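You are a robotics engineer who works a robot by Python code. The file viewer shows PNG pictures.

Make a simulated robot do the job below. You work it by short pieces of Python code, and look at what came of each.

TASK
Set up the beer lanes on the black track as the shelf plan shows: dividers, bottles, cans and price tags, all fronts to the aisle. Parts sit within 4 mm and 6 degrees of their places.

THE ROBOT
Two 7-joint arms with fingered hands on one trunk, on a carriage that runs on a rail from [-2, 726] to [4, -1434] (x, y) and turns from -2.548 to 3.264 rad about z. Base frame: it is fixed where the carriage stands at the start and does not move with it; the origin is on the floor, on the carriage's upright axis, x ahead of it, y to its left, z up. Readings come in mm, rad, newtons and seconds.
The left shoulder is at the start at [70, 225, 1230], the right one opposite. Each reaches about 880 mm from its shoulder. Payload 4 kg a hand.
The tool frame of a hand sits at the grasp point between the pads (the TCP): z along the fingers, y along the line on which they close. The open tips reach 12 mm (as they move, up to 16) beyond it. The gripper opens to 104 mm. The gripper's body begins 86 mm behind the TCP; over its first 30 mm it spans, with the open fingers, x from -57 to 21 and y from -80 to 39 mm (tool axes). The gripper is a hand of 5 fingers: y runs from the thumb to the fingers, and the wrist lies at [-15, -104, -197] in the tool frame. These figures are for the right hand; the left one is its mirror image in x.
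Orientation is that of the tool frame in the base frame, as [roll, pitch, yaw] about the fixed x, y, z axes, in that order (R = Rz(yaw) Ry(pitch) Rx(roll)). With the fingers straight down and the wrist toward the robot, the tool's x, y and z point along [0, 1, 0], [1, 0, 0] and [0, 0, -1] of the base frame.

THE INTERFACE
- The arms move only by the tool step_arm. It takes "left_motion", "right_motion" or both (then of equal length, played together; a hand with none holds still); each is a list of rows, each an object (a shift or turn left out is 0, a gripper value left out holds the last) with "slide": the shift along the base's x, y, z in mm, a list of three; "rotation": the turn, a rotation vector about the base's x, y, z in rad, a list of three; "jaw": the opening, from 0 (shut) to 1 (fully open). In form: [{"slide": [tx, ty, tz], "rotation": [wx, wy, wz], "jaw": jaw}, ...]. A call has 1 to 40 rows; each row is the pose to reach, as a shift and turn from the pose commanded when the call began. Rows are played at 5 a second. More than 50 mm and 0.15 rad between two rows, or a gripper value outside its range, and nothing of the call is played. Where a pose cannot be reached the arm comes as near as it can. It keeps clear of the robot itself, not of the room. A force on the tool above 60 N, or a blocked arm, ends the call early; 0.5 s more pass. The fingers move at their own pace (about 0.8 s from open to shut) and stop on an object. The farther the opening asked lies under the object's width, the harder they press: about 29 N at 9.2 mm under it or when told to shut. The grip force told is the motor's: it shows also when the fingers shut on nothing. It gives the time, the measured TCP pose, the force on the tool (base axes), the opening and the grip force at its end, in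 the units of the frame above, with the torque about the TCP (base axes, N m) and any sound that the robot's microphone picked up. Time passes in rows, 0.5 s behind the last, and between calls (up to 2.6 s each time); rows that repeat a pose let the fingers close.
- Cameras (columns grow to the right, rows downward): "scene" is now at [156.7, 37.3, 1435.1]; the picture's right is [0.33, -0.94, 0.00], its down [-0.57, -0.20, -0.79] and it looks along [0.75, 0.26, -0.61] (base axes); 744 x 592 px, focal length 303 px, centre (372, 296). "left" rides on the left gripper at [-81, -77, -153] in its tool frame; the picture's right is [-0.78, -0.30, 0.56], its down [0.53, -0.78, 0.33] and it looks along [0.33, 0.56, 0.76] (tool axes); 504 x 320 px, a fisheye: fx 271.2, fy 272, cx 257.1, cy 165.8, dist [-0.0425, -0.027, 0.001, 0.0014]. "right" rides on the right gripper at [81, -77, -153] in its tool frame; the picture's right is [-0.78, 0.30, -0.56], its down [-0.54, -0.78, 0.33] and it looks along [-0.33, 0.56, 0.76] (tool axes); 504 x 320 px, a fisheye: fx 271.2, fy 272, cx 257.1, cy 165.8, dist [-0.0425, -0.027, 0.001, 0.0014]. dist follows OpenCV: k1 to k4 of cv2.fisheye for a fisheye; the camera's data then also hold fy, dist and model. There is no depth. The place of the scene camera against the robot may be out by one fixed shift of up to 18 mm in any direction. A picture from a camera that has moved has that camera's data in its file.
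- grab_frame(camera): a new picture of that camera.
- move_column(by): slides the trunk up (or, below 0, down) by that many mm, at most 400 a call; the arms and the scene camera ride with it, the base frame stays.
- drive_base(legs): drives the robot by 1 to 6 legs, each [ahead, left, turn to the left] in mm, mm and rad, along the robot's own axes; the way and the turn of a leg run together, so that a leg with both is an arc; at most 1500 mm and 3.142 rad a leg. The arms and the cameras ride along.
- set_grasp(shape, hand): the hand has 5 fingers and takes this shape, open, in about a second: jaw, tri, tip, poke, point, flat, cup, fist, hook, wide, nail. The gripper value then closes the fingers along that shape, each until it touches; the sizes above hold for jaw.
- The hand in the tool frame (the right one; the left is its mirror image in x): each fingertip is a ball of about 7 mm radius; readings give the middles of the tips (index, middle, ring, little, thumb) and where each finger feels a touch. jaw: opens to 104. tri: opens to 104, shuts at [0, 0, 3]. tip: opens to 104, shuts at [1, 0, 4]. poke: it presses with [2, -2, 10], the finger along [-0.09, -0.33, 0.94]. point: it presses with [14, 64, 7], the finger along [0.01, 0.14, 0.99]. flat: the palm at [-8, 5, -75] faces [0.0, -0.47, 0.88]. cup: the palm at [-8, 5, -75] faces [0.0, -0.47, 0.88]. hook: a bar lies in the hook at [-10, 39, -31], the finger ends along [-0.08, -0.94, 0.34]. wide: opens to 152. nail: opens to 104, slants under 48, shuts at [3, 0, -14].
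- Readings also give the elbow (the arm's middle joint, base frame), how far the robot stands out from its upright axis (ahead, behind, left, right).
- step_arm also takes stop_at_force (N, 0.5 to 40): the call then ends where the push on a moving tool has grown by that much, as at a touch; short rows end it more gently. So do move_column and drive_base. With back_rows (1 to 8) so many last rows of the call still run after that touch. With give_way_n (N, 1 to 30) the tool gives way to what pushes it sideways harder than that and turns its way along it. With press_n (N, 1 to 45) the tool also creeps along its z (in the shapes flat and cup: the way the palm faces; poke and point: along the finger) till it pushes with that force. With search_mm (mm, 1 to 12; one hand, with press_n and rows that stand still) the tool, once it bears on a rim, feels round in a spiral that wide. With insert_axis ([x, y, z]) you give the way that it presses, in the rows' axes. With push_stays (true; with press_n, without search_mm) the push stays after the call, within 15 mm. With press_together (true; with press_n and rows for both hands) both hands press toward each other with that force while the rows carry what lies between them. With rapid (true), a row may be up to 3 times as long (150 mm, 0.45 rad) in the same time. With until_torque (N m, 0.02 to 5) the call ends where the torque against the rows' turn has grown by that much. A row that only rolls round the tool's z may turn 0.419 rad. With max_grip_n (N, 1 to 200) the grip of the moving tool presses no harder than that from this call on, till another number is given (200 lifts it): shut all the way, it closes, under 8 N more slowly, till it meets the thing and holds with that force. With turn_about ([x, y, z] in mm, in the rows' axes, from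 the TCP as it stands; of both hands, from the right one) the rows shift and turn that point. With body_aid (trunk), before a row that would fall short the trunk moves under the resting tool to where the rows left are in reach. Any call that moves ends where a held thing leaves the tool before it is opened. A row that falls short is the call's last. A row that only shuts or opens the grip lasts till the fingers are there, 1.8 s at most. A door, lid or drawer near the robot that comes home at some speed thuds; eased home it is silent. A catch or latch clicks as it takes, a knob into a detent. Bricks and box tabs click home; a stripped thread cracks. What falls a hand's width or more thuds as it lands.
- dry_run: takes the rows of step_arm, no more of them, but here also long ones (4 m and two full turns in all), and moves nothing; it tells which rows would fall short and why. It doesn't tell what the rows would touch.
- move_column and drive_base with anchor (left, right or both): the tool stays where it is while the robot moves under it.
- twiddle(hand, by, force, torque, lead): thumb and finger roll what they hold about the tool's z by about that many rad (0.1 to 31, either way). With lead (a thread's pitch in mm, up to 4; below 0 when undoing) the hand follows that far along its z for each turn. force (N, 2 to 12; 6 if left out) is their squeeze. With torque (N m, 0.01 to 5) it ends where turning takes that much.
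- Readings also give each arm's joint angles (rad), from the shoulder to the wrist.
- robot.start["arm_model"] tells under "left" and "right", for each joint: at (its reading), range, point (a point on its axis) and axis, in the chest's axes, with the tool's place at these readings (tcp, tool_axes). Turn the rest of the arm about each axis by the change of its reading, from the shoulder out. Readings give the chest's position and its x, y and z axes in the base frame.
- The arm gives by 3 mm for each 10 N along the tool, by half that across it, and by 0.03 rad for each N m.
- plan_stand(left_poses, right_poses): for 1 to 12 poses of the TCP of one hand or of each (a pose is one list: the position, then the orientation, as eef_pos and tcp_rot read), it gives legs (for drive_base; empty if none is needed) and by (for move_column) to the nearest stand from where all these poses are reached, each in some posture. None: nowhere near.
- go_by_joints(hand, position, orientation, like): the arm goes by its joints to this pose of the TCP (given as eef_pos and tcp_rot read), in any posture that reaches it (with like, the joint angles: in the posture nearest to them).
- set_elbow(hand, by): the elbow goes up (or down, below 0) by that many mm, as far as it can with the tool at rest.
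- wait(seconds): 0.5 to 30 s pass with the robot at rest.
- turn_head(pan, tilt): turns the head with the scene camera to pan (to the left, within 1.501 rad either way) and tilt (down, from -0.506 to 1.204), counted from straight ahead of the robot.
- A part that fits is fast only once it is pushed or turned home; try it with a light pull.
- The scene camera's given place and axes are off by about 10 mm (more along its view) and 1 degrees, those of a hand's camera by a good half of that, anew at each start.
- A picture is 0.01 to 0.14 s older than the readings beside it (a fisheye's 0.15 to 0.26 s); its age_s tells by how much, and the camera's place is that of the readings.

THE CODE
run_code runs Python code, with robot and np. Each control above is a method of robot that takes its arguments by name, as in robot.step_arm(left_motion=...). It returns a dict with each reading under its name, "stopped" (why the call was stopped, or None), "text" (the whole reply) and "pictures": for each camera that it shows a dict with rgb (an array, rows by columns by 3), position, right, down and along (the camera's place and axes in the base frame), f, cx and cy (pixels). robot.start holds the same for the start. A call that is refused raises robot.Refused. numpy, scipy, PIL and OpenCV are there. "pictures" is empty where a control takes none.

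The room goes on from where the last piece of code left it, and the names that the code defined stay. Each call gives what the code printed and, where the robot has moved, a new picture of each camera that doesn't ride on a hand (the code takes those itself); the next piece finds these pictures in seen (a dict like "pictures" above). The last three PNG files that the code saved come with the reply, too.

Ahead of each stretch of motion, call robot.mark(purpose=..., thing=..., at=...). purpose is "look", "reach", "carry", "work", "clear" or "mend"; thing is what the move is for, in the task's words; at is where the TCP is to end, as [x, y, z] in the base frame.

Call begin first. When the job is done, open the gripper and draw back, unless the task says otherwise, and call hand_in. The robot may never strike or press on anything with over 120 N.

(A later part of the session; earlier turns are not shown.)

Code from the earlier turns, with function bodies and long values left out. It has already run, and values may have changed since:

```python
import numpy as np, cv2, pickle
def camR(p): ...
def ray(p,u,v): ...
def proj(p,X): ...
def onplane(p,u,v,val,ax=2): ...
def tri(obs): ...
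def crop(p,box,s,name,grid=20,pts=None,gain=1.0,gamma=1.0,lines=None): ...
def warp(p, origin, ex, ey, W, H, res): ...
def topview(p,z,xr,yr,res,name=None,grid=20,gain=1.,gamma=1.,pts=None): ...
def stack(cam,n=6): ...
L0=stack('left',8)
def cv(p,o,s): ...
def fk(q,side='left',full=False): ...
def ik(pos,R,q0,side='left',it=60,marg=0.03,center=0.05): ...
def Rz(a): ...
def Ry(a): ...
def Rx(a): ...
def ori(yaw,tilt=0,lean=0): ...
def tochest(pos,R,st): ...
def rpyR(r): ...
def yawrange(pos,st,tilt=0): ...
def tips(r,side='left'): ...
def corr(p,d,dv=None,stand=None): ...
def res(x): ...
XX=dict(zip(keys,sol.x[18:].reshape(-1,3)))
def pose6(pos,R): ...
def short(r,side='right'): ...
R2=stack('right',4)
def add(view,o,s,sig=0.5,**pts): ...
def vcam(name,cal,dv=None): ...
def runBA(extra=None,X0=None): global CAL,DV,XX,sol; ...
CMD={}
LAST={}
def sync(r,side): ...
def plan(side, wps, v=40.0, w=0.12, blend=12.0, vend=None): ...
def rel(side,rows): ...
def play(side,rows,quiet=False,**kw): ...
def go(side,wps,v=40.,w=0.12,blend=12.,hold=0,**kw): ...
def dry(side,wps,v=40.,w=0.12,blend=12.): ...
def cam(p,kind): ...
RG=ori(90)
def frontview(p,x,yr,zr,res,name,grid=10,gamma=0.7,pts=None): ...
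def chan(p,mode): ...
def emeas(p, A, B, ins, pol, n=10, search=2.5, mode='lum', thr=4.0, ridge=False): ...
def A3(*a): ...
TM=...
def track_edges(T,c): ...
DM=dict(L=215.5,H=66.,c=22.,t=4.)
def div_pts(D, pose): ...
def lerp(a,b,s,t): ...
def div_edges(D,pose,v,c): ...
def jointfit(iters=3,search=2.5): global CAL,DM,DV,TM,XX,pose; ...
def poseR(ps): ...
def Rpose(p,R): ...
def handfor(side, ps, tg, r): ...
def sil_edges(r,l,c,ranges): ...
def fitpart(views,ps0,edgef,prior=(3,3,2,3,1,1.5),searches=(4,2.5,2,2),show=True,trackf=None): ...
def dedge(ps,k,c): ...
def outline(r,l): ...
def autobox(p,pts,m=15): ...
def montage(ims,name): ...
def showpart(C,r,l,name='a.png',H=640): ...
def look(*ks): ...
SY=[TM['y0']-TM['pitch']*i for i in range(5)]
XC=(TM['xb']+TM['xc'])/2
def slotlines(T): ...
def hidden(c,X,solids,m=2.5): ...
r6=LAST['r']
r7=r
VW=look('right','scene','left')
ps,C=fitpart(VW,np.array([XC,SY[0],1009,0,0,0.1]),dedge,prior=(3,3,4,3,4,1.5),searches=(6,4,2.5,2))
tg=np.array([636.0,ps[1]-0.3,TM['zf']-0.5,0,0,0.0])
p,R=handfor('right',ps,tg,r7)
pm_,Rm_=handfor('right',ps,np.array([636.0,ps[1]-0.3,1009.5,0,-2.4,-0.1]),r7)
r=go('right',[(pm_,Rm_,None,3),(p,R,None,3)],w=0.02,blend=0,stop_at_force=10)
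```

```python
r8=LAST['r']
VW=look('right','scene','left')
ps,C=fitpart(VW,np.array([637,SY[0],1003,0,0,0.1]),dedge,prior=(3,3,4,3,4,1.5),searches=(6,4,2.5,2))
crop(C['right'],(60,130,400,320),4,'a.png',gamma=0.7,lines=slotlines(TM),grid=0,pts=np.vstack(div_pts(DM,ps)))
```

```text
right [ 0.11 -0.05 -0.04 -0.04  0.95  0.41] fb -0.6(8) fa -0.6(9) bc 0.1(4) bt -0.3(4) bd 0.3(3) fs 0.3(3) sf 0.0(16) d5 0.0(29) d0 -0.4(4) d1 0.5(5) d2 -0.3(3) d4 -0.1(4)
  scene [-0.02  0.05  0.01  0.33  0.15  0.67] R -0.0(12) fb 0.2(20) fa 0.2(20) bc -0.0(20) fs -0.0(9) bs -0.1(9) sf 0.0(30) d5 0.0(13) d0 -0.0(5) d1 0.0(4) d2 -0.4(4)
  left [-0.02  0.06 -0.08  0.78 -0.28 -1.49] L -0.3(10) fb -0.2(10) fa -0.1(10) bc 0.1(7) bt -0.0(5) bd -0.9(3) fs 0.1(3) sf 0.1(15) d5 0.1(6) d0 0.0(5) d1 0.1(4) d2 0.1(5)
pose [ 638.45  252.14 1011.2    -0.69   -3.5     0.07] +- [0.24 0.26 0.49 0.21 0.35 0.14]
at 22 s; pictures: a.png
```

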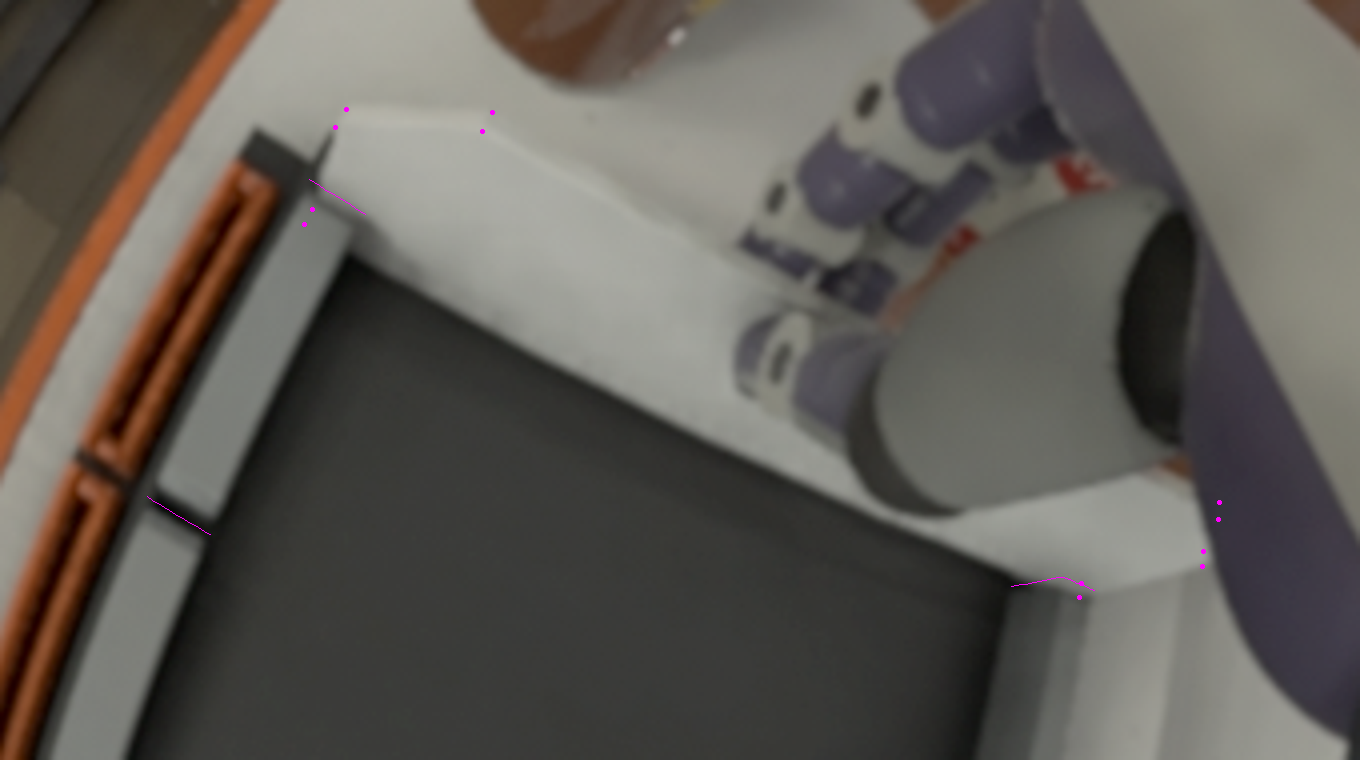

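```python
tg=np.array([635.4,252.0,1018.0,0,-1.5,0.1]); p,R=handfor('right',ps,tg,r8); print(p-CMD['right'][0])
robot.mark(purpose='mend',thing='first divider',at=p.tolist())
r=go('right',[(p,R,None,3)],w=0.02,blend=0,hold=2)
```

```text
[-1.06 -0.85  7.59]
t 23.3 n 5 stop None pos [ 614.7  249.8 1071. ] err [ 1.56  0.05 -4.29] rerr(deg) [-0.6   0.17 -0.11] F [2.2, -0.3, 0.0] T [0.03, -0.11, 0.06] w 0.1 gf 29.3
     left_mean force [-0.07, 0.01, 0.21]
     right_mean force [0.98, 0.38, -1.01]
     right_touch [[7.3, 0.2, 2.8], [-9.4, 1.7, 3.5], None, None, [0.6, -2.1, 1.9]]
     right joints allow a turn about the tool's z of [2.967, -1.047]
at 23 s; pictures: scene
```

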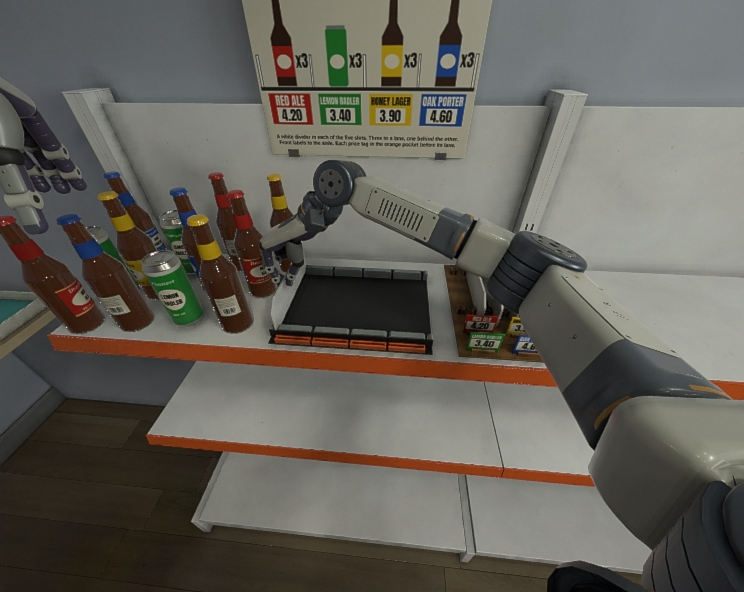

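```python
r9=LAST['r']
VW=look('right','scene','left')
ps,C=fitpart(VW,tg,dedge,prior=(3,3,4,3,4,1.5),searches=(6,4,2.5,2))
print(div_pts(DM,ps)[0][[0,5]])
montage([crop(C['right'],(110,140,170,210),10,'a.png',gamma=0.7,grid=0,pts=np.vstack(div_pts(DM,ps))),crop(C['right'],(290,235,370,305),10,'a.png',gamma=0.7,grid=0,pts=np.vstack(div_pts(DM,ps)))],'a.png')
crop(R2,(275,150,325,245),12,'b.png',gamma=0.6,grid=0)
crop(L0,(340,100,400,150),16,'c.png',gamma=0.7,grid=0)
```

```text
right [ 0.03 -0.29 -0.18 -0.27  0.64  1.  ] fb -0.4(9) fa -0.6(9) bc 0.1(4) bt -0.3(4) bd 0.3(4) fs 0.1(3) sf 0.0(16) d5 -0.0(29) d0 -0.3(5) d1 0.2(5) d2 -1.5(1) d4 0.0(4)
  scene [ 0.    0.04 -0.01  0.4   0.06  0.35] R -0.1(12) fb 0.1(20) fa 0.3(20) bc -0.1(20) fs 0.0(9) bs -0.0(9) sf -0.0(30) d5 -0.1(14) d0 0.1(5) d1 0.2(4) d2 -0.3(4)
  left [-0.16  0.03 -0.04 -0.13 -0.54  0.15] L -0.2(6) fb -0.2(10) fa -0.2(10) bc -0.0(9) bt 0.0(7) bd -0.0(6) fs 0.0(3) sf -0.0(15) d5 -0.0(6) d0 0.1(5) d1 0.1(4) d2 -0.1(5)
pose [ 636.13  251.89 1012.96    0.91    0.99    0.26] +- [0.23 0.26 0.5  0.22 0.35 0.14]
[[ 529.02  249.41 1014.78]
 [ 743.25  250.38 1011.07]]
at 23 s; pictures: a.png, b.png, c.png
```

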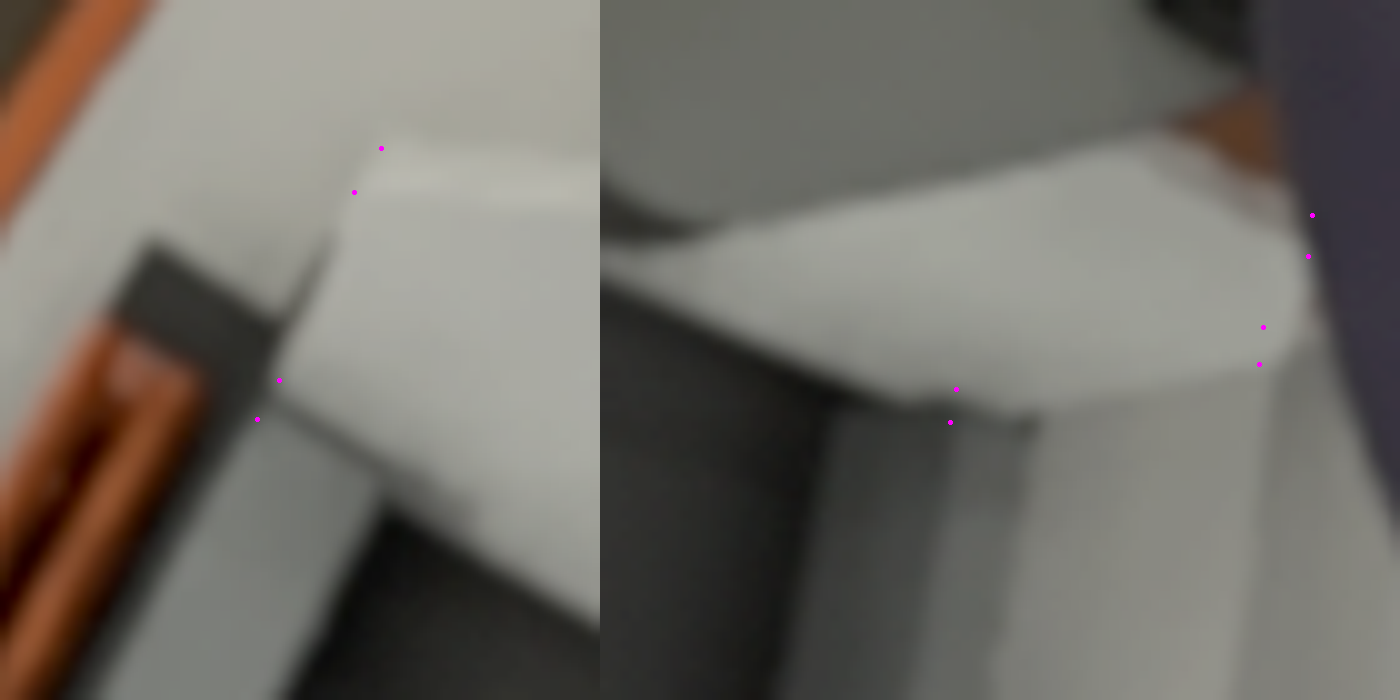

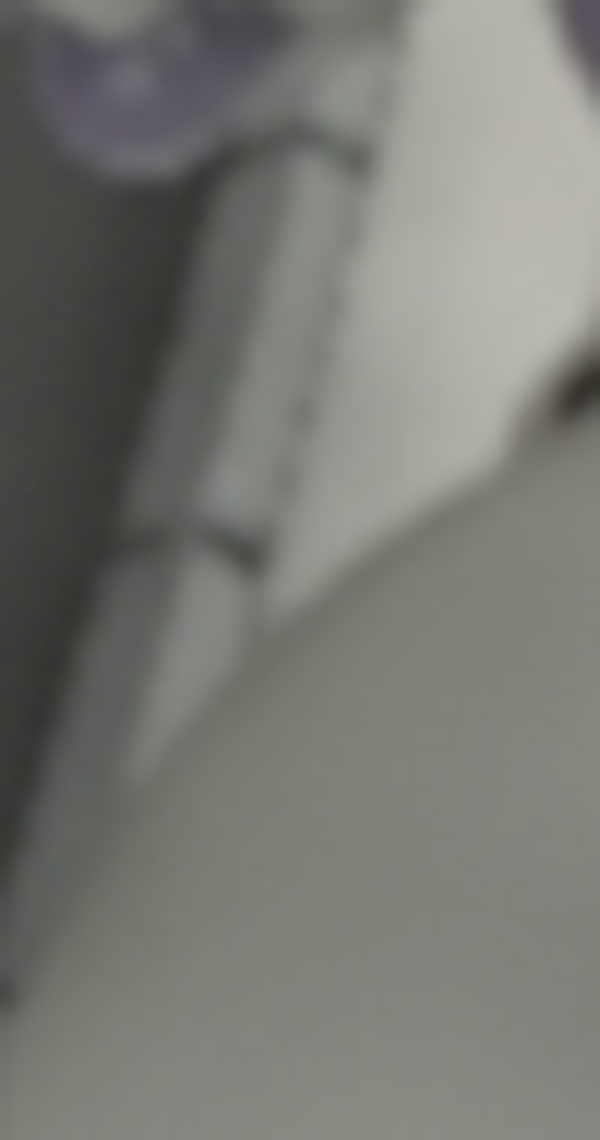

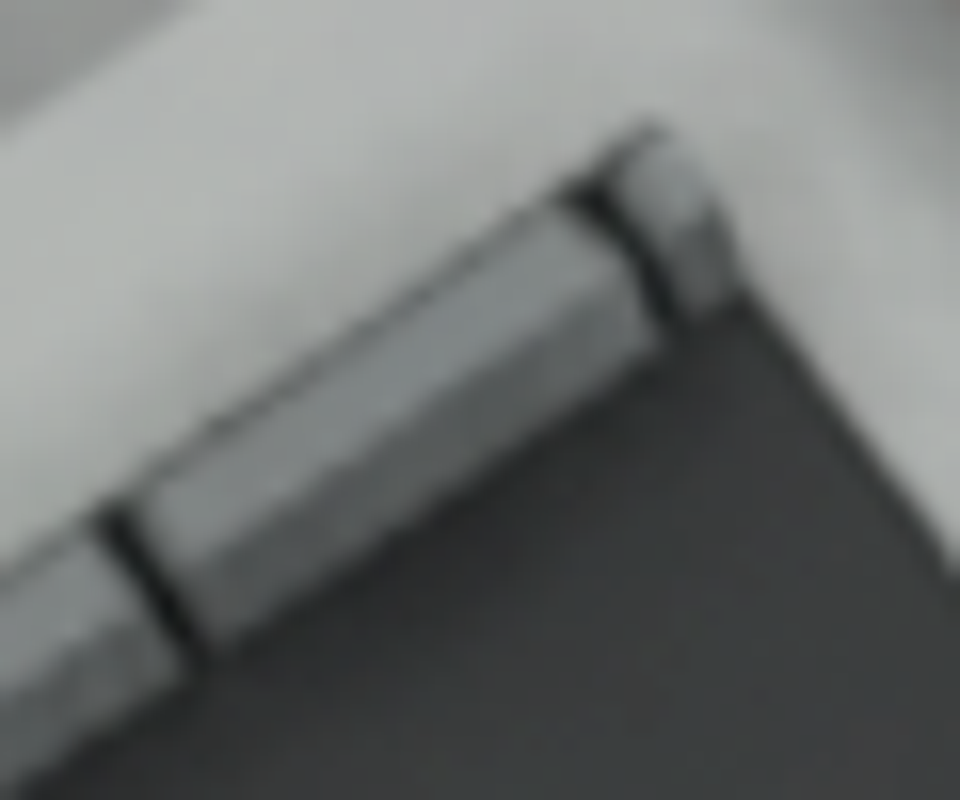

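```python
tg=np.array([636.6,251.9,TM['zf']-2.0,0.3,0,0.15]); p,R=handfor('right',ps,tg,r9); print(p-CMD['right'][0])
robot.mark(purpose='carry',thing='first divider',at=p.tolist())
r=go('right',[(p,R,None,3)],w=0.02,blend=0,stop_at_force=10)
```

```text
[ -0.53   0.66 -12.57]
t 24.7 n 5 stop None pos [ 614.   250.2 1061. ] err [ 1.39 -0.2  -1.72] rerr(deg) [-0.7   0.38 -0.27] F [4.7, 0.0, 1.3] T [0.01, -0.03, 0.02] w 0.1 gf 28.8
     right_touch [[8.0, 0.4, 2.5], [-9.8, 2.0, 3.0], None, None, [-0.2, -2.7, 1.4]]
     right joints allow a turn about the tool's z of [2.967, -1.047]
at 25 s; pictures: scene
```

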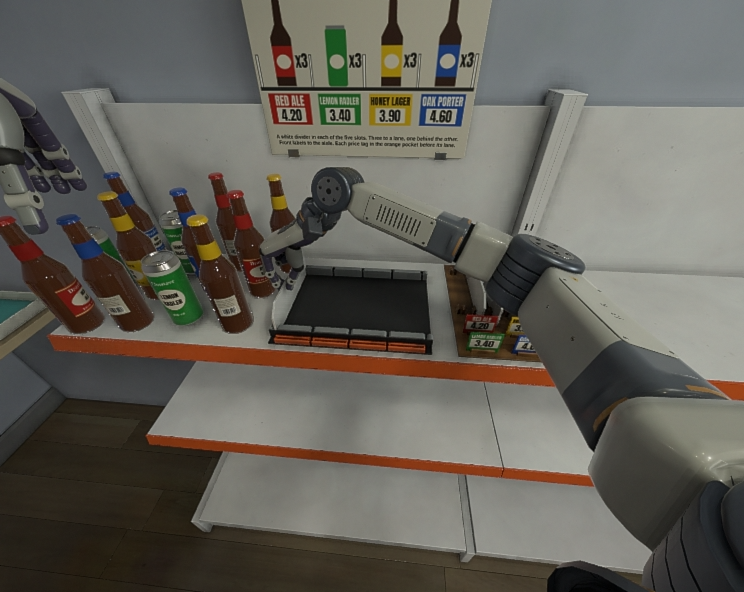

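```python
r10=LAST['r']
VW=look('right','scene','left')
ps,C=fitpart(VW,np.array([636.6,SY[0],1003,0,0,0.1]),dedge,prior=(3,3,4,3,4,1.5),searches=(6,4,2.5,2))
print(div_pts(DM,ps)[0][[0,5]]); showpart(C,*div_pts(DM,ps))
```

```text
right [-0.02 -0.02  0.    0.87  0.32 -0.43] fb -0.7(8) fa -0.4(9) bc -0.0(4) bt -0.4(4) bd 0.5(4) fs 0.3(3) sf 0.0(16) d5 -0.0(29) d0 -0.3(5) d1 0.5(5) d2 -0.3(4) d4 0.0(4)
  scene [ 0.02  0.04 -0.01  0.24 -0.03  0.45] R 0.0(12) fb 0.1(20) fa 0.3(20) bc -0.0(20) fs -0.0(9) bs -0.0(9) sf -0.0(30) d5 0.1(13) d0 0.0(4) d1 0.1(4) d2 -0.2(4)
  left [-0.14  0.02 -0.03 -0.09 -0.46  0.02] L -0.4(6) fb -0.2(10) fa -0.2(10) bc -0.0(6) bt 0.1(6) bd -0.1(3) fs 0.1(3) sf 0.1(15) d5 -0.1(6) d0 0.1(5) d1 0.1(4) d2 -0.1(5)
pose [ 635.6   252.19 1002.72    0.61    0.87    0.34] +- [0.23 0.27 0.52 0.2  0.36 0.14]
[[ 528.5   249.55 1004.33]
 [ 742.73  250.83 1001.07]]
at 25 s; pictures: a.png
```

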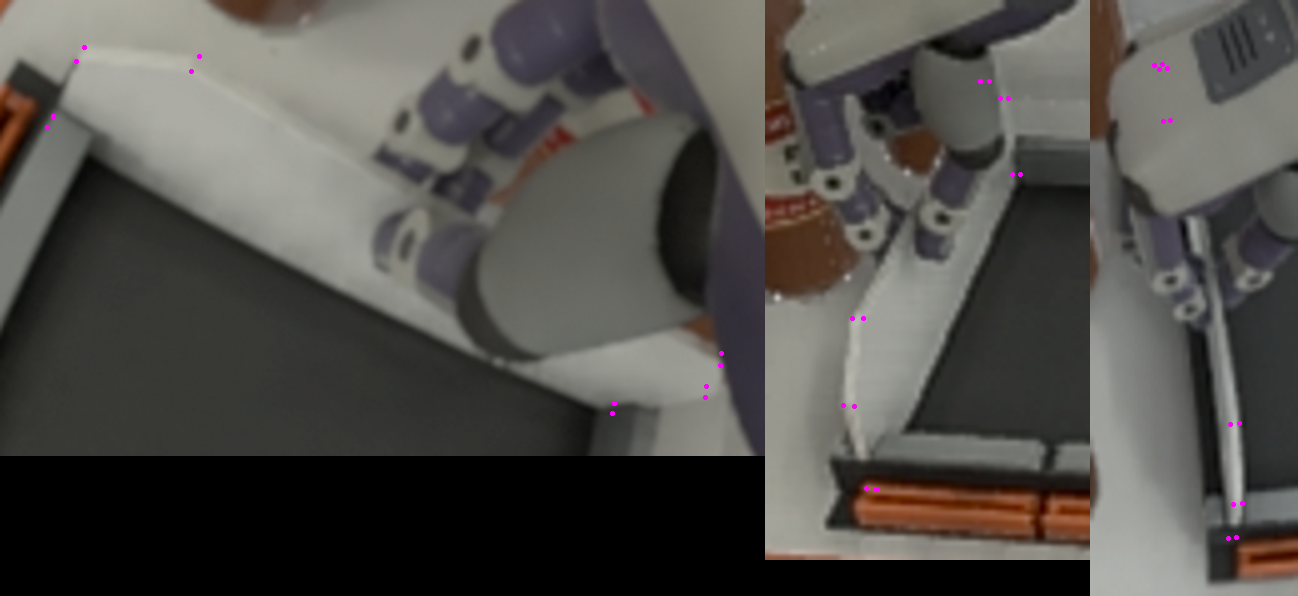

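```python
p,R=CMD['right']
robot.mark(purpose='work',thing='first divider',at=(p+[1.2,0,-3]).tolist())
r=go('right',[(p+[1.2,0,-3],None,None,1.5)],blend=0,stop_at_force=6)
print(r['right_eef_pos'])
```

```text
t 25.6 n 3 stop None pos [ 614.2  250.5 1060.9] err [0.39 0.1  1.18] rerr(deg) [-0.47  0.2  -0.28] F [1.4, 1.0, 3.9] T [0.02, -0.08, 0.05] w 0.1 gf 29.1
     right_touch [[8.1, 0.8, 3.1], [-9.4, 1.4, 2.1], None, None, [-0.3, -2.9, 0.9]]
     right joints allow a turn about the tool's z of [2.967, -1.047]
[614.2, 250.5, 1060.9]
at 26 s; pictures: scene
```

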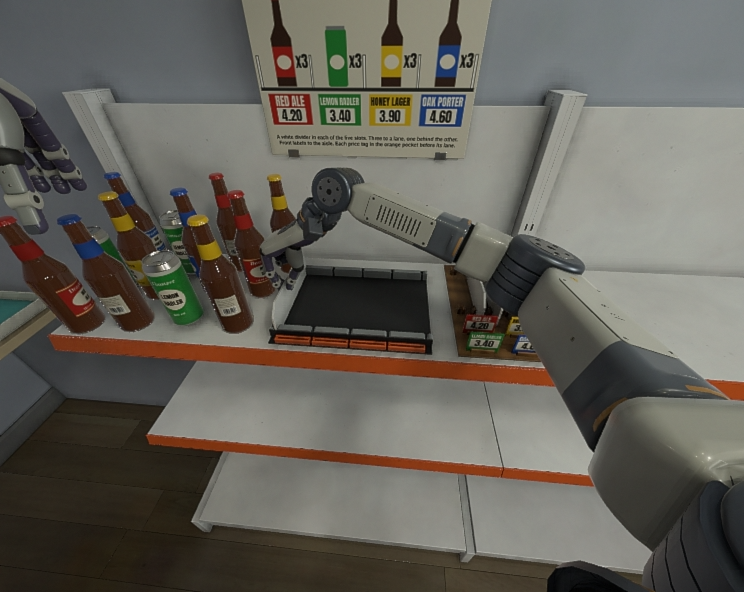

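```python
for k in ['d0m','d1m','d2m','d3m','d0tf','d1tf','d2tf','d3tf','d0tb','d1tb','d2tb','d3tb','d4tb']: print(k,XX[k])
sync(r,'right'); CMD['right'][0]=CMD['right'][0]-[0.3,0,1.2]
OCC=[np.vstack(div_pts(DM,np.array([636.6,SY[0],TM['zf'],0,0,0.1])))]
RG4=Rx(4)@RG
def leave_to(y,name,x=694):
    p,R=CMD['right']
    robot.mark(purpose='clear',thing='divider',at=(p+[0,0,28]).tolist())
    play('right',[(p,R,13/104)],quiet=True)
    robot.mark(purpose='reach',thing=name,at=[x,y,1062])
    return go('right',[(p+[0,0,28],None,None,16),((p[0]+10,p[1]-40,1100),None,None,35),((x,y+45,1098),RG4,None,44),((x,y,1086),None,None,22),((x,y,1078),None,None,10)])
r=leave_to(-136.8,'second divider')
```

```text
d0m [ 591.82 -104.56 1046.94]
d1m [ 591.92 -136.72 1047.51]
d2m [ 592.27 -168.7  1047.08]
d3m [ 592.24 -200.58 1047.17]
d0tf [ 613.99 -104.6  1068.04]
d1tf [ 615.91 -137.05 1068.  ]
d2tf [ 614.98 -168.74 1068.05]
d3tf [ 614.76 -200.69 1068.06]
d0tb [ 784.62 -104.46 1067.78]
d1tb [ 784.87 -136.17 1067.57]
d2tb [ 783.32 -167.43 1067.86]
d3tb [ 783.73 -200.14 1067.91]
d4tb [ 782.64 -230.26 1067.98]
t 31.2 n 14 stop None pos [ 694.2 -138.5 1075. ] err [ 0.2 -1.7 -3. ] rerr(deg) [-0.24 -0.06 -0.09] F [0.6, 0.1, -0.1] T [0.02, 0.02, 0.02] w 11.5 gf 0.1
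     right joints allow a turn about the tool's z of [4.014, -1.745]
at 31 s; pictures: scene
```

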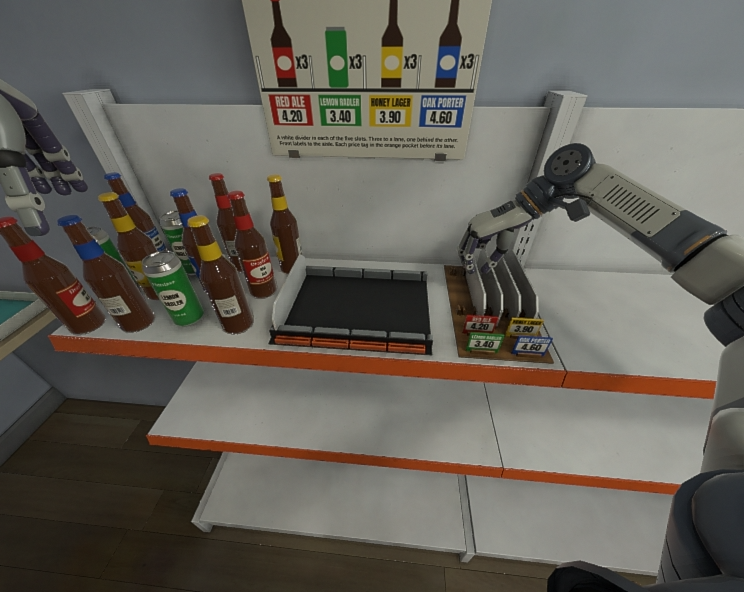

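```python
VW=look('right','scene','left'); OCC0=OCC; OCC=[]
ps,C=fitpart({k:VW[k] for k in('scene','left')},np.array([636.6,SY[0],1003,0,0,0.1]),dedge); OCC=OCC0
def rackcheck(y,r):
    DRANGE2=[(5,(.55,.95,12)),(0,(.15,.85,5)),(1,(.15,.85,5)),(2,(.02,.3,8))]
    ps,C=fitpart({'right':VW['right']},np.array([700.5,y,1003,0,0,0.]),lambda ps,k,c:sil_edges(*div_pts(DM,ps),c,DRANGE2),prior=(3,3,.5,1,.1,.5),trackf=lambda c:[])
    a,b=div_pts(DM,ps); tp=tips(r,'right')[[0,1,4]]; print('tips',tp)
    crop(C['right'],(90,110,380,320),4,'a.png',gamma=0.7,grid=0,pts=np.r_[a,b,tp]); return ps
ps=rackcheck(-137,LAST['r'])
```

```text
scene [-0.02  0.03  0.02  0.67  0.06  0.01] R 0.0(12) fb 0.3(20) fa 0.3(20) bc -0.0(20) fs 0.0(9) bs -0.0(9) sf 0.0(30) d5 -0.0(13) d0 -0.0(4) d1 0.2(4) d2 -0.1(4)
  left [-0.19  0.   -0.08 -0.44 -0.52  0.34] L -0.1(12) fb -0.2(10) fa -0.1(10) bc -0.0(15) bt 0.0(15) bd 0.0(15) fs 0.2(3) bs 0.1(3) sf 0.0(15) d5 -0.0(6) d0 -0.1(5) d1 0.2(4) d2 -0.1(5)
pose [ 635.46  251.54 1003.32    0.45   -0.      0.26] +- [0.94 0.56 1.11 0.35 0.73 0.34]
  right [-0.03  0.   -0.    0.15 -0.19  0.15] d5 -0.1(10) d0 -0.1(5) d1 0.4(5) d2 -0.1(8)
pose [ 699.06 -134.92 1002.96    0.97   -0.01   -0.13] +- [1.09 1.24 0.5  0.28 0.1  0.25]
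tips [[ 685.43 -124.37 1072.11]
 [ 702.82 -125.15 1071.48]
 [ 694.78 -152.58 1071.17]]
at 31 s; pictures: a.png
```

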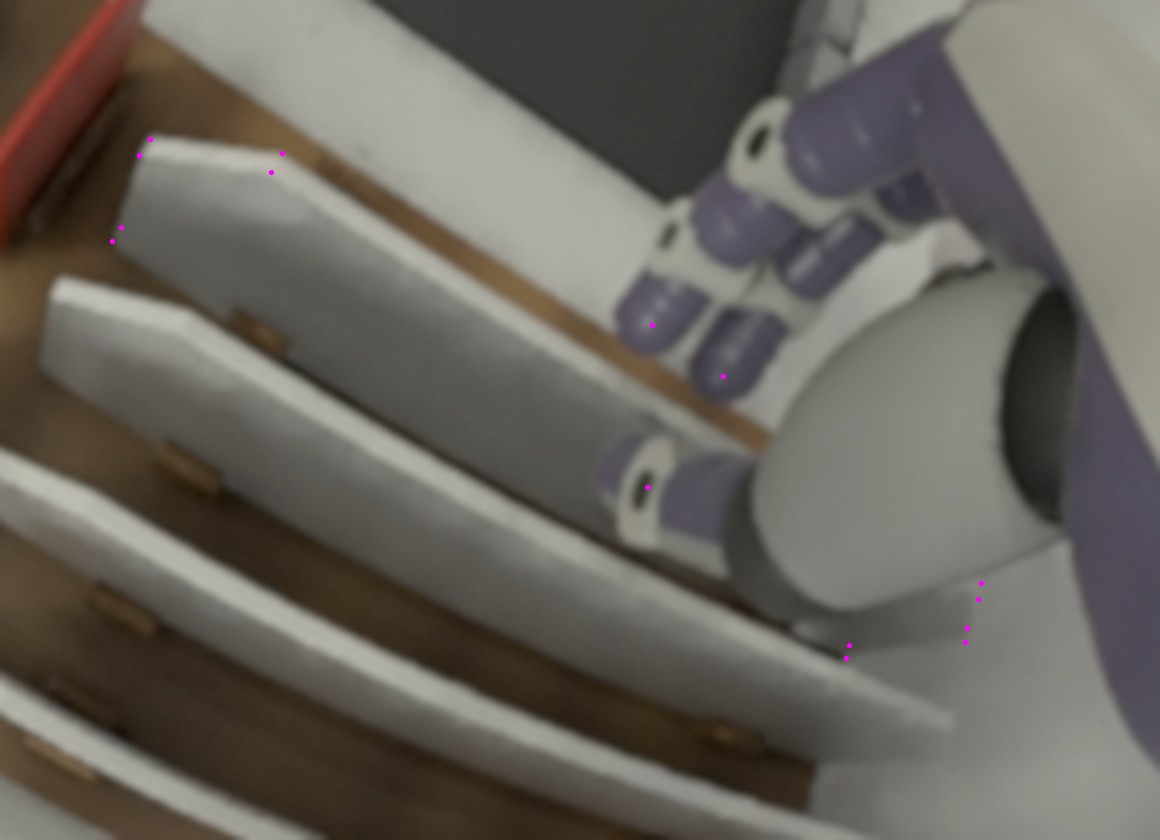

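```python
def take_div(y,i,name,x=694):
    r=LAST['r']; sync(r,'right')
    robot.mark(purpose='reach',thing=name,at=[x,y,1061.5])
    p=A3(x,y,1061.5); rows=plan('right',[(p+[0,0,7],RG4,None,7),(p,None,None,7)],blend=0)
    r=play('right',rows+[(p,RG4,0.0)])
    assert r['right_touch'][4] is not None and not r['stopped']
    robot.mark(purpose='carry',thing=name,at=[631.3,SY[i],1061.5])
    ys=SY[i]; ym=max(y+50,min(-60,ys-25))
    wps=[(p+[0,0,30],None,None,14),((x-10,ym,1100),None,None,30)]
    if ys-40>ym+40: wps.append(((631.3,ys-40,1098),None,None,42))
    wps+=[((631.3,ys,1094),None,None,22),((631.3,ys,1089),None,None,5)]
    return go('right',wps)
r=take_div(-136.5,1,'second divider')
```

```text
t 32.9 n 3 stop None pos [ 693.4 -136.2 1060.1] err [-0.6  0.3 -1.4] rerr(deg) [ 0.27 -0.   -0.15] F [0.5, 0.1, -0.6] T [-0.01, 0.01, -0.03] w 0.0 gf 28.9
     right_touch [[9.7, 2.6, 4.2], [-8.1, 3.0, 3.4], None, None, [-0.2, -2.4, 4.5]]
     right joints allow a turn about the tool's z of [4.014, -1.92]
t 36.1 n 14 stop None pos [ 631.3  184.8 1088.3] err [ 0.    3.08 -0.7 ] rerr(deg) [ 0.16 -0.   -0.15] F [0.1, 0.3, -0.3] T [-0.02, 0.01, 0.01] w 0.0 gf 29.2
     right_touch [[7.8, 2.3, 4.1], [-9.0, 2.4, 2.8], None, None, [-0.2, -0.3, 3.0]]
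     right joints allow a turn about the tool's z of [3.491, -1.396]
at 36 s; pictures: scene
```

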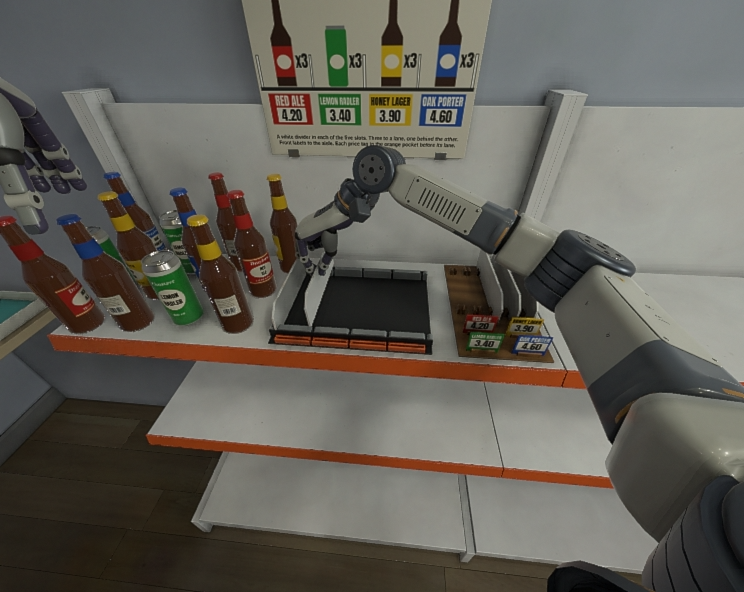

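```python
def meas_div(i,z=1030,ks=('right','scene','left'),ps0=None):
    global VW,C
    VW=look(*ks)
    ps,C=fitpart(VW,np.array([636.6,SY[i],z,0,0,0.1]) if ps0 is None else ps0,dedge,prior=(3,3,3,3,2,1.5),searches=(6,4,2.5,2))
    a,b=div_pts(DM,ps); print('corners',((a+b)/2)[[0,5]],'slot y',SY[i])
    bx=autobox(C['right'],np.r_[a,b],25); i1=crop(C['right'],bx,3,'a.png',gamma=0.7,lines=slotlines(TM),grid=0,pts=np.r_[a,b])
    i2=crop(C['scene'],autobox(C['scene'],np.r_[a,b]),5,'a.png',gamma=0.7,grid=0,pts=np.r_[a,b]); montage([i1,i2],'a.png')
    return ps
ps=meas_div(1)
```

```text
right [ 0.03 -0.01 -0.1  -0.13  0.4   2.19] fa -0.2(11) fb -0.3(10) bc 0.3(4) bt -0.0(4) bd -0.4(3) fs 0.5(3) sf -0.0(20) d5 -0.0(30) d0 -0.4(5) d1 0.5(5) d2 -0.2(6) d4 -0.1(4)
  scene [ 0.02  0.03  0.    0.21 -0.05  0.35] R -0.0(12) fb 0.1(20) fa 0.3(20) bc -0.1(15) fs 0.0(9) bs -0.1(9) sf -0.0(30) d5 0.1(14) d0 0.1(5) d1 0.2(4) d2 -0.1(4)
  left [-0.18 -0.   -0.05 -0.71 -0.05  0.25] L -0.1(12) fb -0.2(10) fa -0.1(10) bc 0.0(10) bt -0.1(6) bd 0.1(9) sf -0.1(15) d5 -0.1(6) d0 0.0(5) d1 0.1(4) d2 0.0(5)
pose [ 637.1   183.83 1031.73   -2.55    0.07   -0.44] +- [0.22 0.24 0.43 0.19 0.31 0.13]
corners [[ 529.98  184.65 1031.86]
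 [ 744.23  183.01 1031.6 ]] slot y 181.7224522290039
at 36 s; pictures: a.png
```

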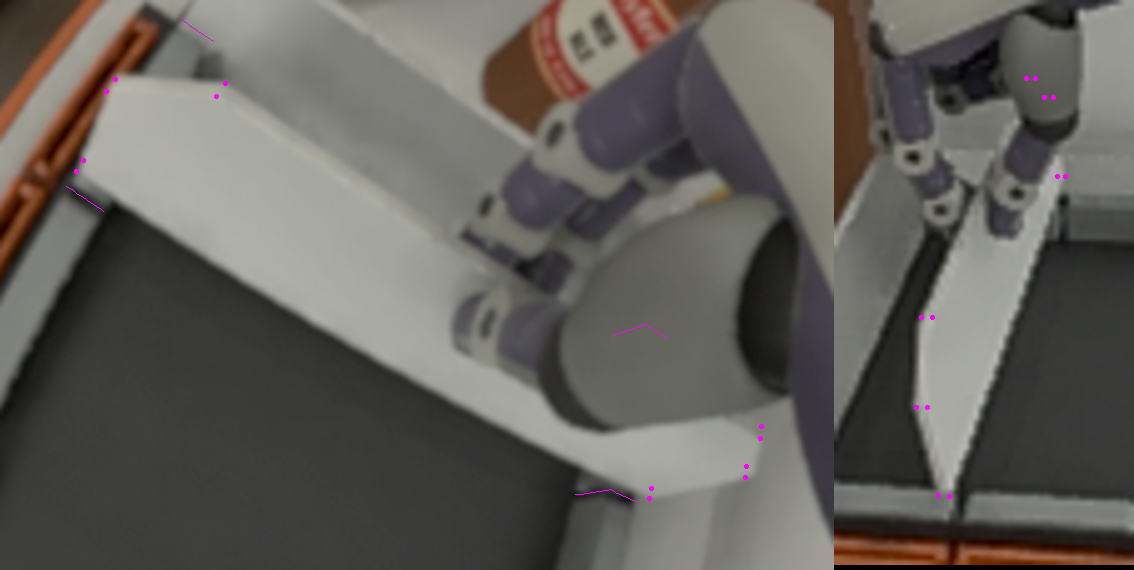

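```python
XD=636.5
def align_div(i,ps,z=1024.5):
    tg=np.array([XD,SY[i]+0.1,z,0,0,0.12]); p,R=handfor('right',ps,tg,LAST['r']); print('delta',p-CMD['right'][0])
    return go('right',[(p,R,None,4)],w=0.03,blend=0)
r=align_div(1,ps)
```

```text
delta [-0.68 -4.58 -7.25]
t 37.0 n 3 stop None pos [ 630.6  179.8 1083. ] err [-0.02  2.65  1.25] rerr(deg) [ 0.07  0.38 -0.01] F [-0.3, 0.0, -0.8] T [0.04, -0.01, -0.01] w 0.0 gf 28.9
     right_touch [[7.7, 3.3, 4.3], [-8.4, 2.8, 3.2], None, None, [0.0, -0.9, 3.6]]
     right joints allow a turn about the tool's z of [3.665, -1.396]
at 37 s; pictures: scene
```

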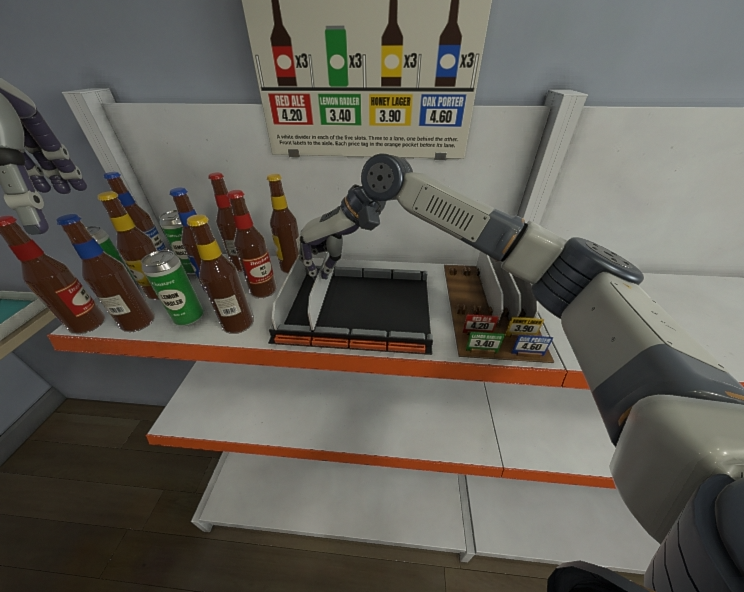

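```python
ps=meas_div(1,1024.5)
```

```text
right [-0.11 -0.06 -0.06  0.43 -0.35  4.  ] fb -0.4(11) fa -0.3(12) bc 0.2(4) bt -0.1(4) bd -0.2(4) fs 0.9(2) sf 0.0(20) d5 -0.0(30) d0 -0.4(5) d1 0.3(5) d2 -0.2(6) d4 -0.1(4)
  scene [ 0.01  0.03 -0.    0.24 -0.04  0.34] R -0.0(12) fb 0.2(20) fa 0.3(20) bc -0.1(16) fs 0.0(9) bs -0.1(9) sf -0.0(30) d5 0.1(14) d0 0.2(5) d1 0.1(4) d2 -0.2(4)
  left [-0.19  0.   -0.05 -0.41 -0.3   0.06] L -0.2(12) fb -0.2(9) fa -0.1(10) bc 0.1(8) bt -0.1(8) bd 0.1(5) bs 1.4(1) sf 0.0(15) d5 -0.2(6) d0 0.1(5) d1 0.3(4) d2 -0.1(5)
pose [ 636.82  180.65 1026.07   -0.39   -0.44   -0.08] +- [0.21 0.28 0.44 0.2  0.31 0.14]
corners [[ 529.69  180.8  1025.24]
 [ 743.94  180.49 1026.89]] slot y 181.7224522290039
at 37 s; pictures: a.png
```

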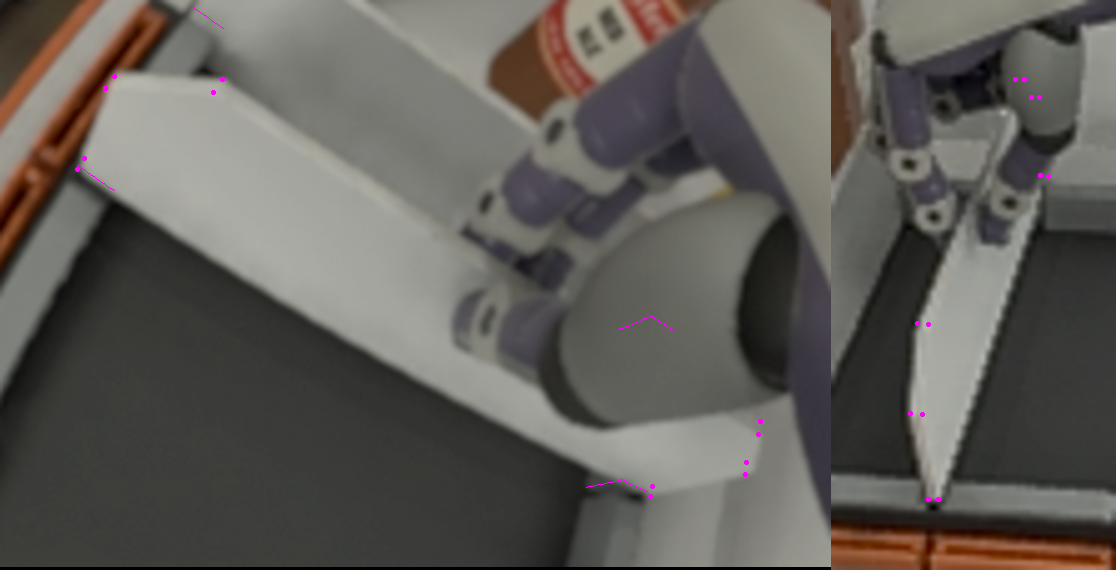

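```python
def insert_div(i,ps,f=7):
    r=LAST['r']; tg=np.array([XD,SY[i],min(ps[2],1023),0,0,0.12]); p,R=handfor('right',ps,tg,r)
    print('floor expected at TCP z',r['right_eef_pos'][2]-(ps[2]-TM['zf']))
    return go('right',[(p,R,None,3),(p-[0,0,tg[2]-TM['zf']+3.5],R,None,4)],blend=0,stop_at_force=f)
r=insert_div(1,ps)
```

```text
floor expected at TCP z 1059.676195596383
t 39.2 n 7 stop stopped in row 7 (right hand): the force on the tool changed by as much as was asked; the commanded pose now lies on the row's line, as far along as the tool got pos [ 631.7  179.1 1060.6] err [0.95 1.28 5.64] rerr(deg) [ 0.61 -0.34  0.3 ] F [0.2, -0.2, 1.5] T [0.01, 0.02, 0.0] w 0.0 gf 29.2
     right_touch [[7.8, 3.0, 3.8], [-8.2, 2.9, 3.2], None, None, [0.1, -1.1, 3.2]]
     right joints allow a turn about the tool's z of [3.665, -1.571]
     stopped in row 7 (right hand) the force on the tool changed by as much as was asked; the commanded pose now lies on the row's line, as far along as the tool got
at 39 s; pictures: scene
```

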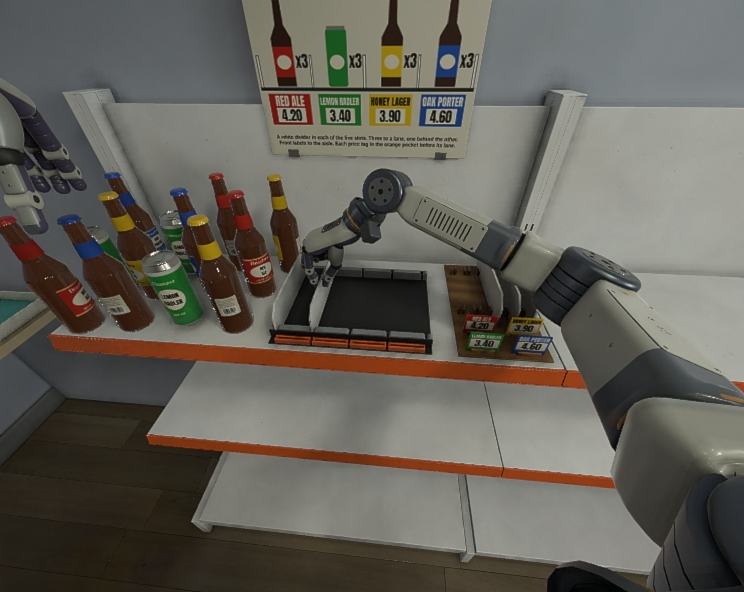

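```python
ps=meas_div(1,1004)
```

```text
right [-0.06  0.04 -0.08  0.42  1.71  0.93] fb -0.7(12) fa -0.4(13) bc 0.0(4) bt -0.2(4) bd 0.1(3) fs 0.3(3) sf -0.0(19) d5 -0.0(29) d0 -1.3(5) d1 0.2(5) d2 -0.2(6) d4 0.0(4)
  scene [ 0.01  0.04  0.01  0.2  -0.01  0.43] R 0.0(12) fb 0.2(20) fa 0.3(20) bc -0.1(17) fs -0.0(9) bs -0.1(9) sf -0.0(30) d5 0.1(13) d0 -0.0(5) d1 0.4(4) d2 -0.1(4)
  left [-0.06  0.03 -0.05  0.24 -0.25 -0.63] L -0.1(12) fb -0.1(10) fa -0.1(10) bc 0.6(5) bt -0.2(5) bd 0.0(5) sf 0.0(15) d5 -0.3(5) d0 -0.0(5) d1 0.0(4) d2 -0.1(5)
pose [ 636.33  182.61 1004.14    0.06    1.04    0.41] +- [0.25 0.24 0.42 0.2  0.31 0.14]
corners [[ 529.22  181.85 1006.08]
 [ 743.44  183.38 1002.2 ]] slot y 181.7224522290039
at 39 s; pictures: a.png
```

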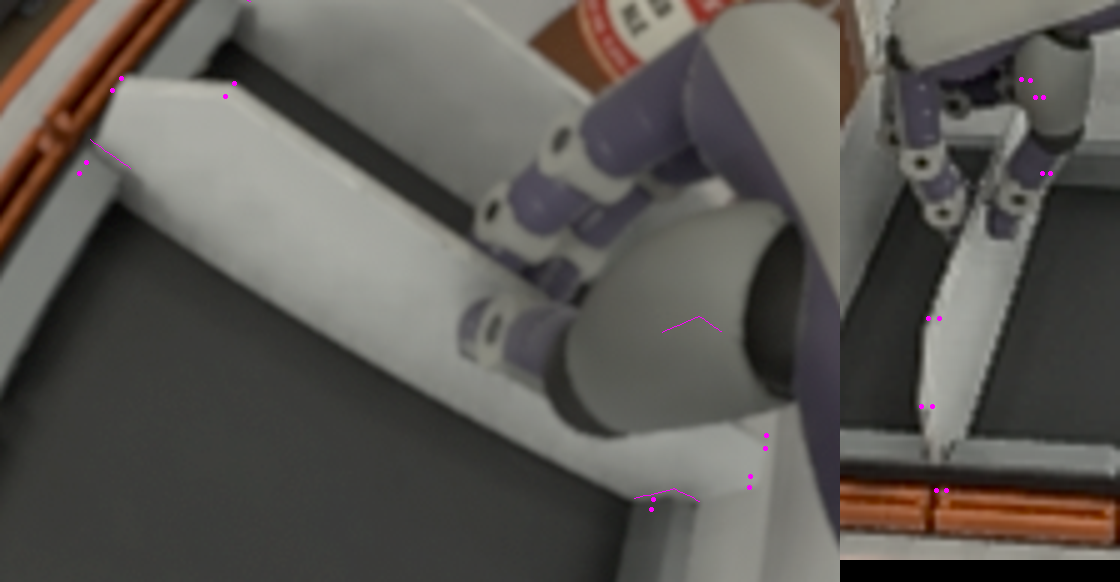

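```python
def placed(i): OCC.append(np.vstack(div_pts(DM,np.array([636.6,SY[i],TM['zf'],0,0,0.1]))))
placed(1); RG4=Rx(5.5)@RG
r=leave_to(-168.0,'third divider')
e=np.array(r['right_eef_pos'])-[694,-168,1078]
if np.abs(e).max()<4.5: r=take_div(-168.3,2,'third divider')
```

```text
t 43.5 n 13 stop None pos [ 694.2 -166.7 1078.9] err [0.2 1.3 0.9] rerr(deg) [-0.48  0.29 -0.2 ] F [1.0, -0.2, 0.2] T [0.05, 0.0, 0.0] w 14.1 gf 0.0
     right joints allow a turn about the tool's z of [4.014, -0.873]
t 45.8 n 4 stop None pos [ 693.2 -169.5 1061.2] err [-0.8 -1.2 -0.3] rerr(deg) [-0.08  0.4  -0.32] F [0.1, 0.9, 0.2] T [0.01, 0.01, -0.02] w 0.0 gf 28.7
     right_touch [[9.5, 1.1, 3.9], [-10.6, 0.4, 3.4], None, None, [-0.6, -3.6, 3.0]]
     right joints allow a turn about the tool's z of [4.014, -1.745]
t 48.7 n 13 stop None pos [ 630.8  111.7 1089.9] err [-0.5  -0.13  0.9 ] rerr(deg) [-0.14  0.34 -0.32] F [-0.3, 0.2, -0.1] T [0.02, 0.05, -0.01] w 0.0 gf 28.7
     right_touch [[9.1, 1.7, 3.8], [-9.8, 2.4, 4.1], None, None, [0.1, -3.5, 3.1]]
     right joints allow a turn about the tool's z of [3.491, -2.269]
at 49 s; pictures: scene
```

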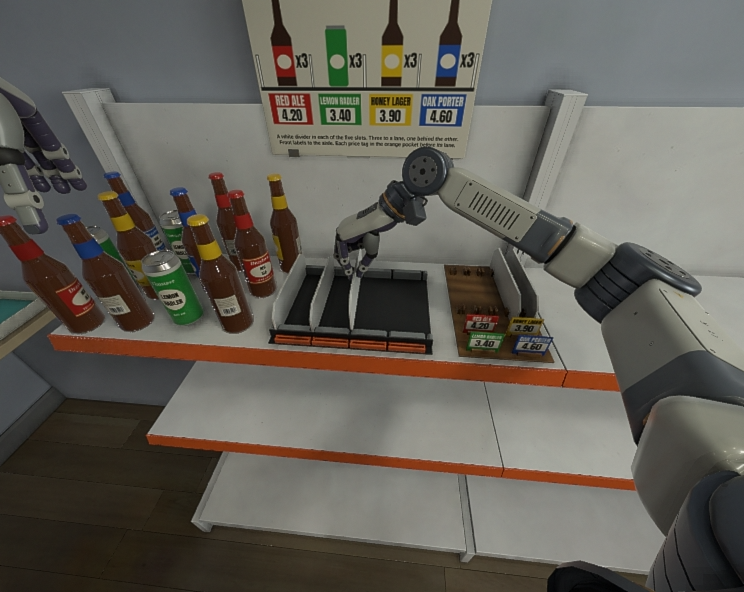

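```python
ps=meas_div(2,1031)
```

```text
right [-0.11  0.03  0.05  0.21 -2.47  4.21] fb -0.2(13) fa -0.2(15) bc 0.2(4) bt 0.1(4) bd -0.6(4) fs -0.5(3) sf -0.0(23) d5 0.0(30) d0 -0.0(5) d1 0.1(5) d2 -0.0(6) d4 0.0(4)
  scene [-0.02  0.04 -0.02  0.9   0.   -0.34] R -0.2(12) fb 0.2(20) fa 0.3(20) bc -0.0(16) fs 0.1(7) bs 0.0(6) sf -0.0(30) d5 -0.2(14) d0 -0.1(5) d1 0.1(4) d2 0.0(4)
  left [-0.08 -0.   -0.09  0.2  -0.83  0.12] L -0.0(12) fb -0.2(10) fa -0.1(10) bc 0.0(9) bt -0.0(9) bd 0.1(11) sf 0.1(15)
pose [ 635.03  110.12 1029.72   -1.52    0.73    1.63] +- [0.21 0.27 0.56 0.22 0.35 0.14]
corners [[ 527.95  107.09 1031.09]
 [ 742.11  113.16 1028.35]] slot y 111.82824703857881
at 49 s; pictures: a.png
```

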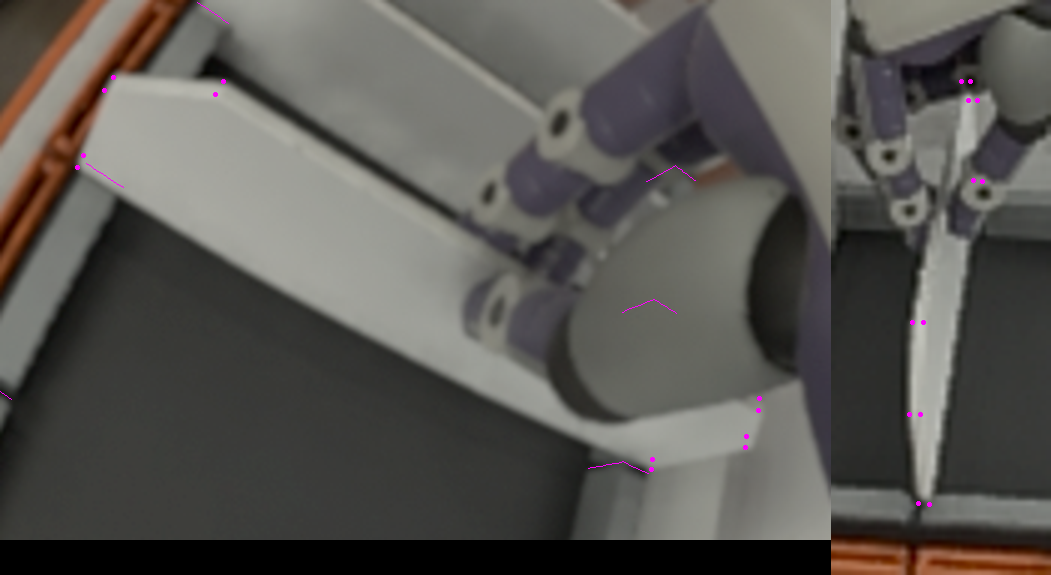

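```python
r=align_div(2,ps)
```

```text
delta [ 0.75  0.32 -5.26]
t 49.5 n 2 stop None pos [ 631.1  110.7 1082. ] err [-0.95 -1.44 -1.74] rerr(deg) [0.33 0.17 0.12] F [-0.3, -0.8, 0.2] T [-0.01, -0.04, 0.02] w 0.0 gf 29.0
     right_touch [[8.9, 0.2, 4.0], [-9.3, 2.6, 3.7], None, None, [-0.2, -3.0, 3.9]]
     right joints allow a turn about the tool's z of [3.665, -2.443]
at 49 s; pictures: scene
```

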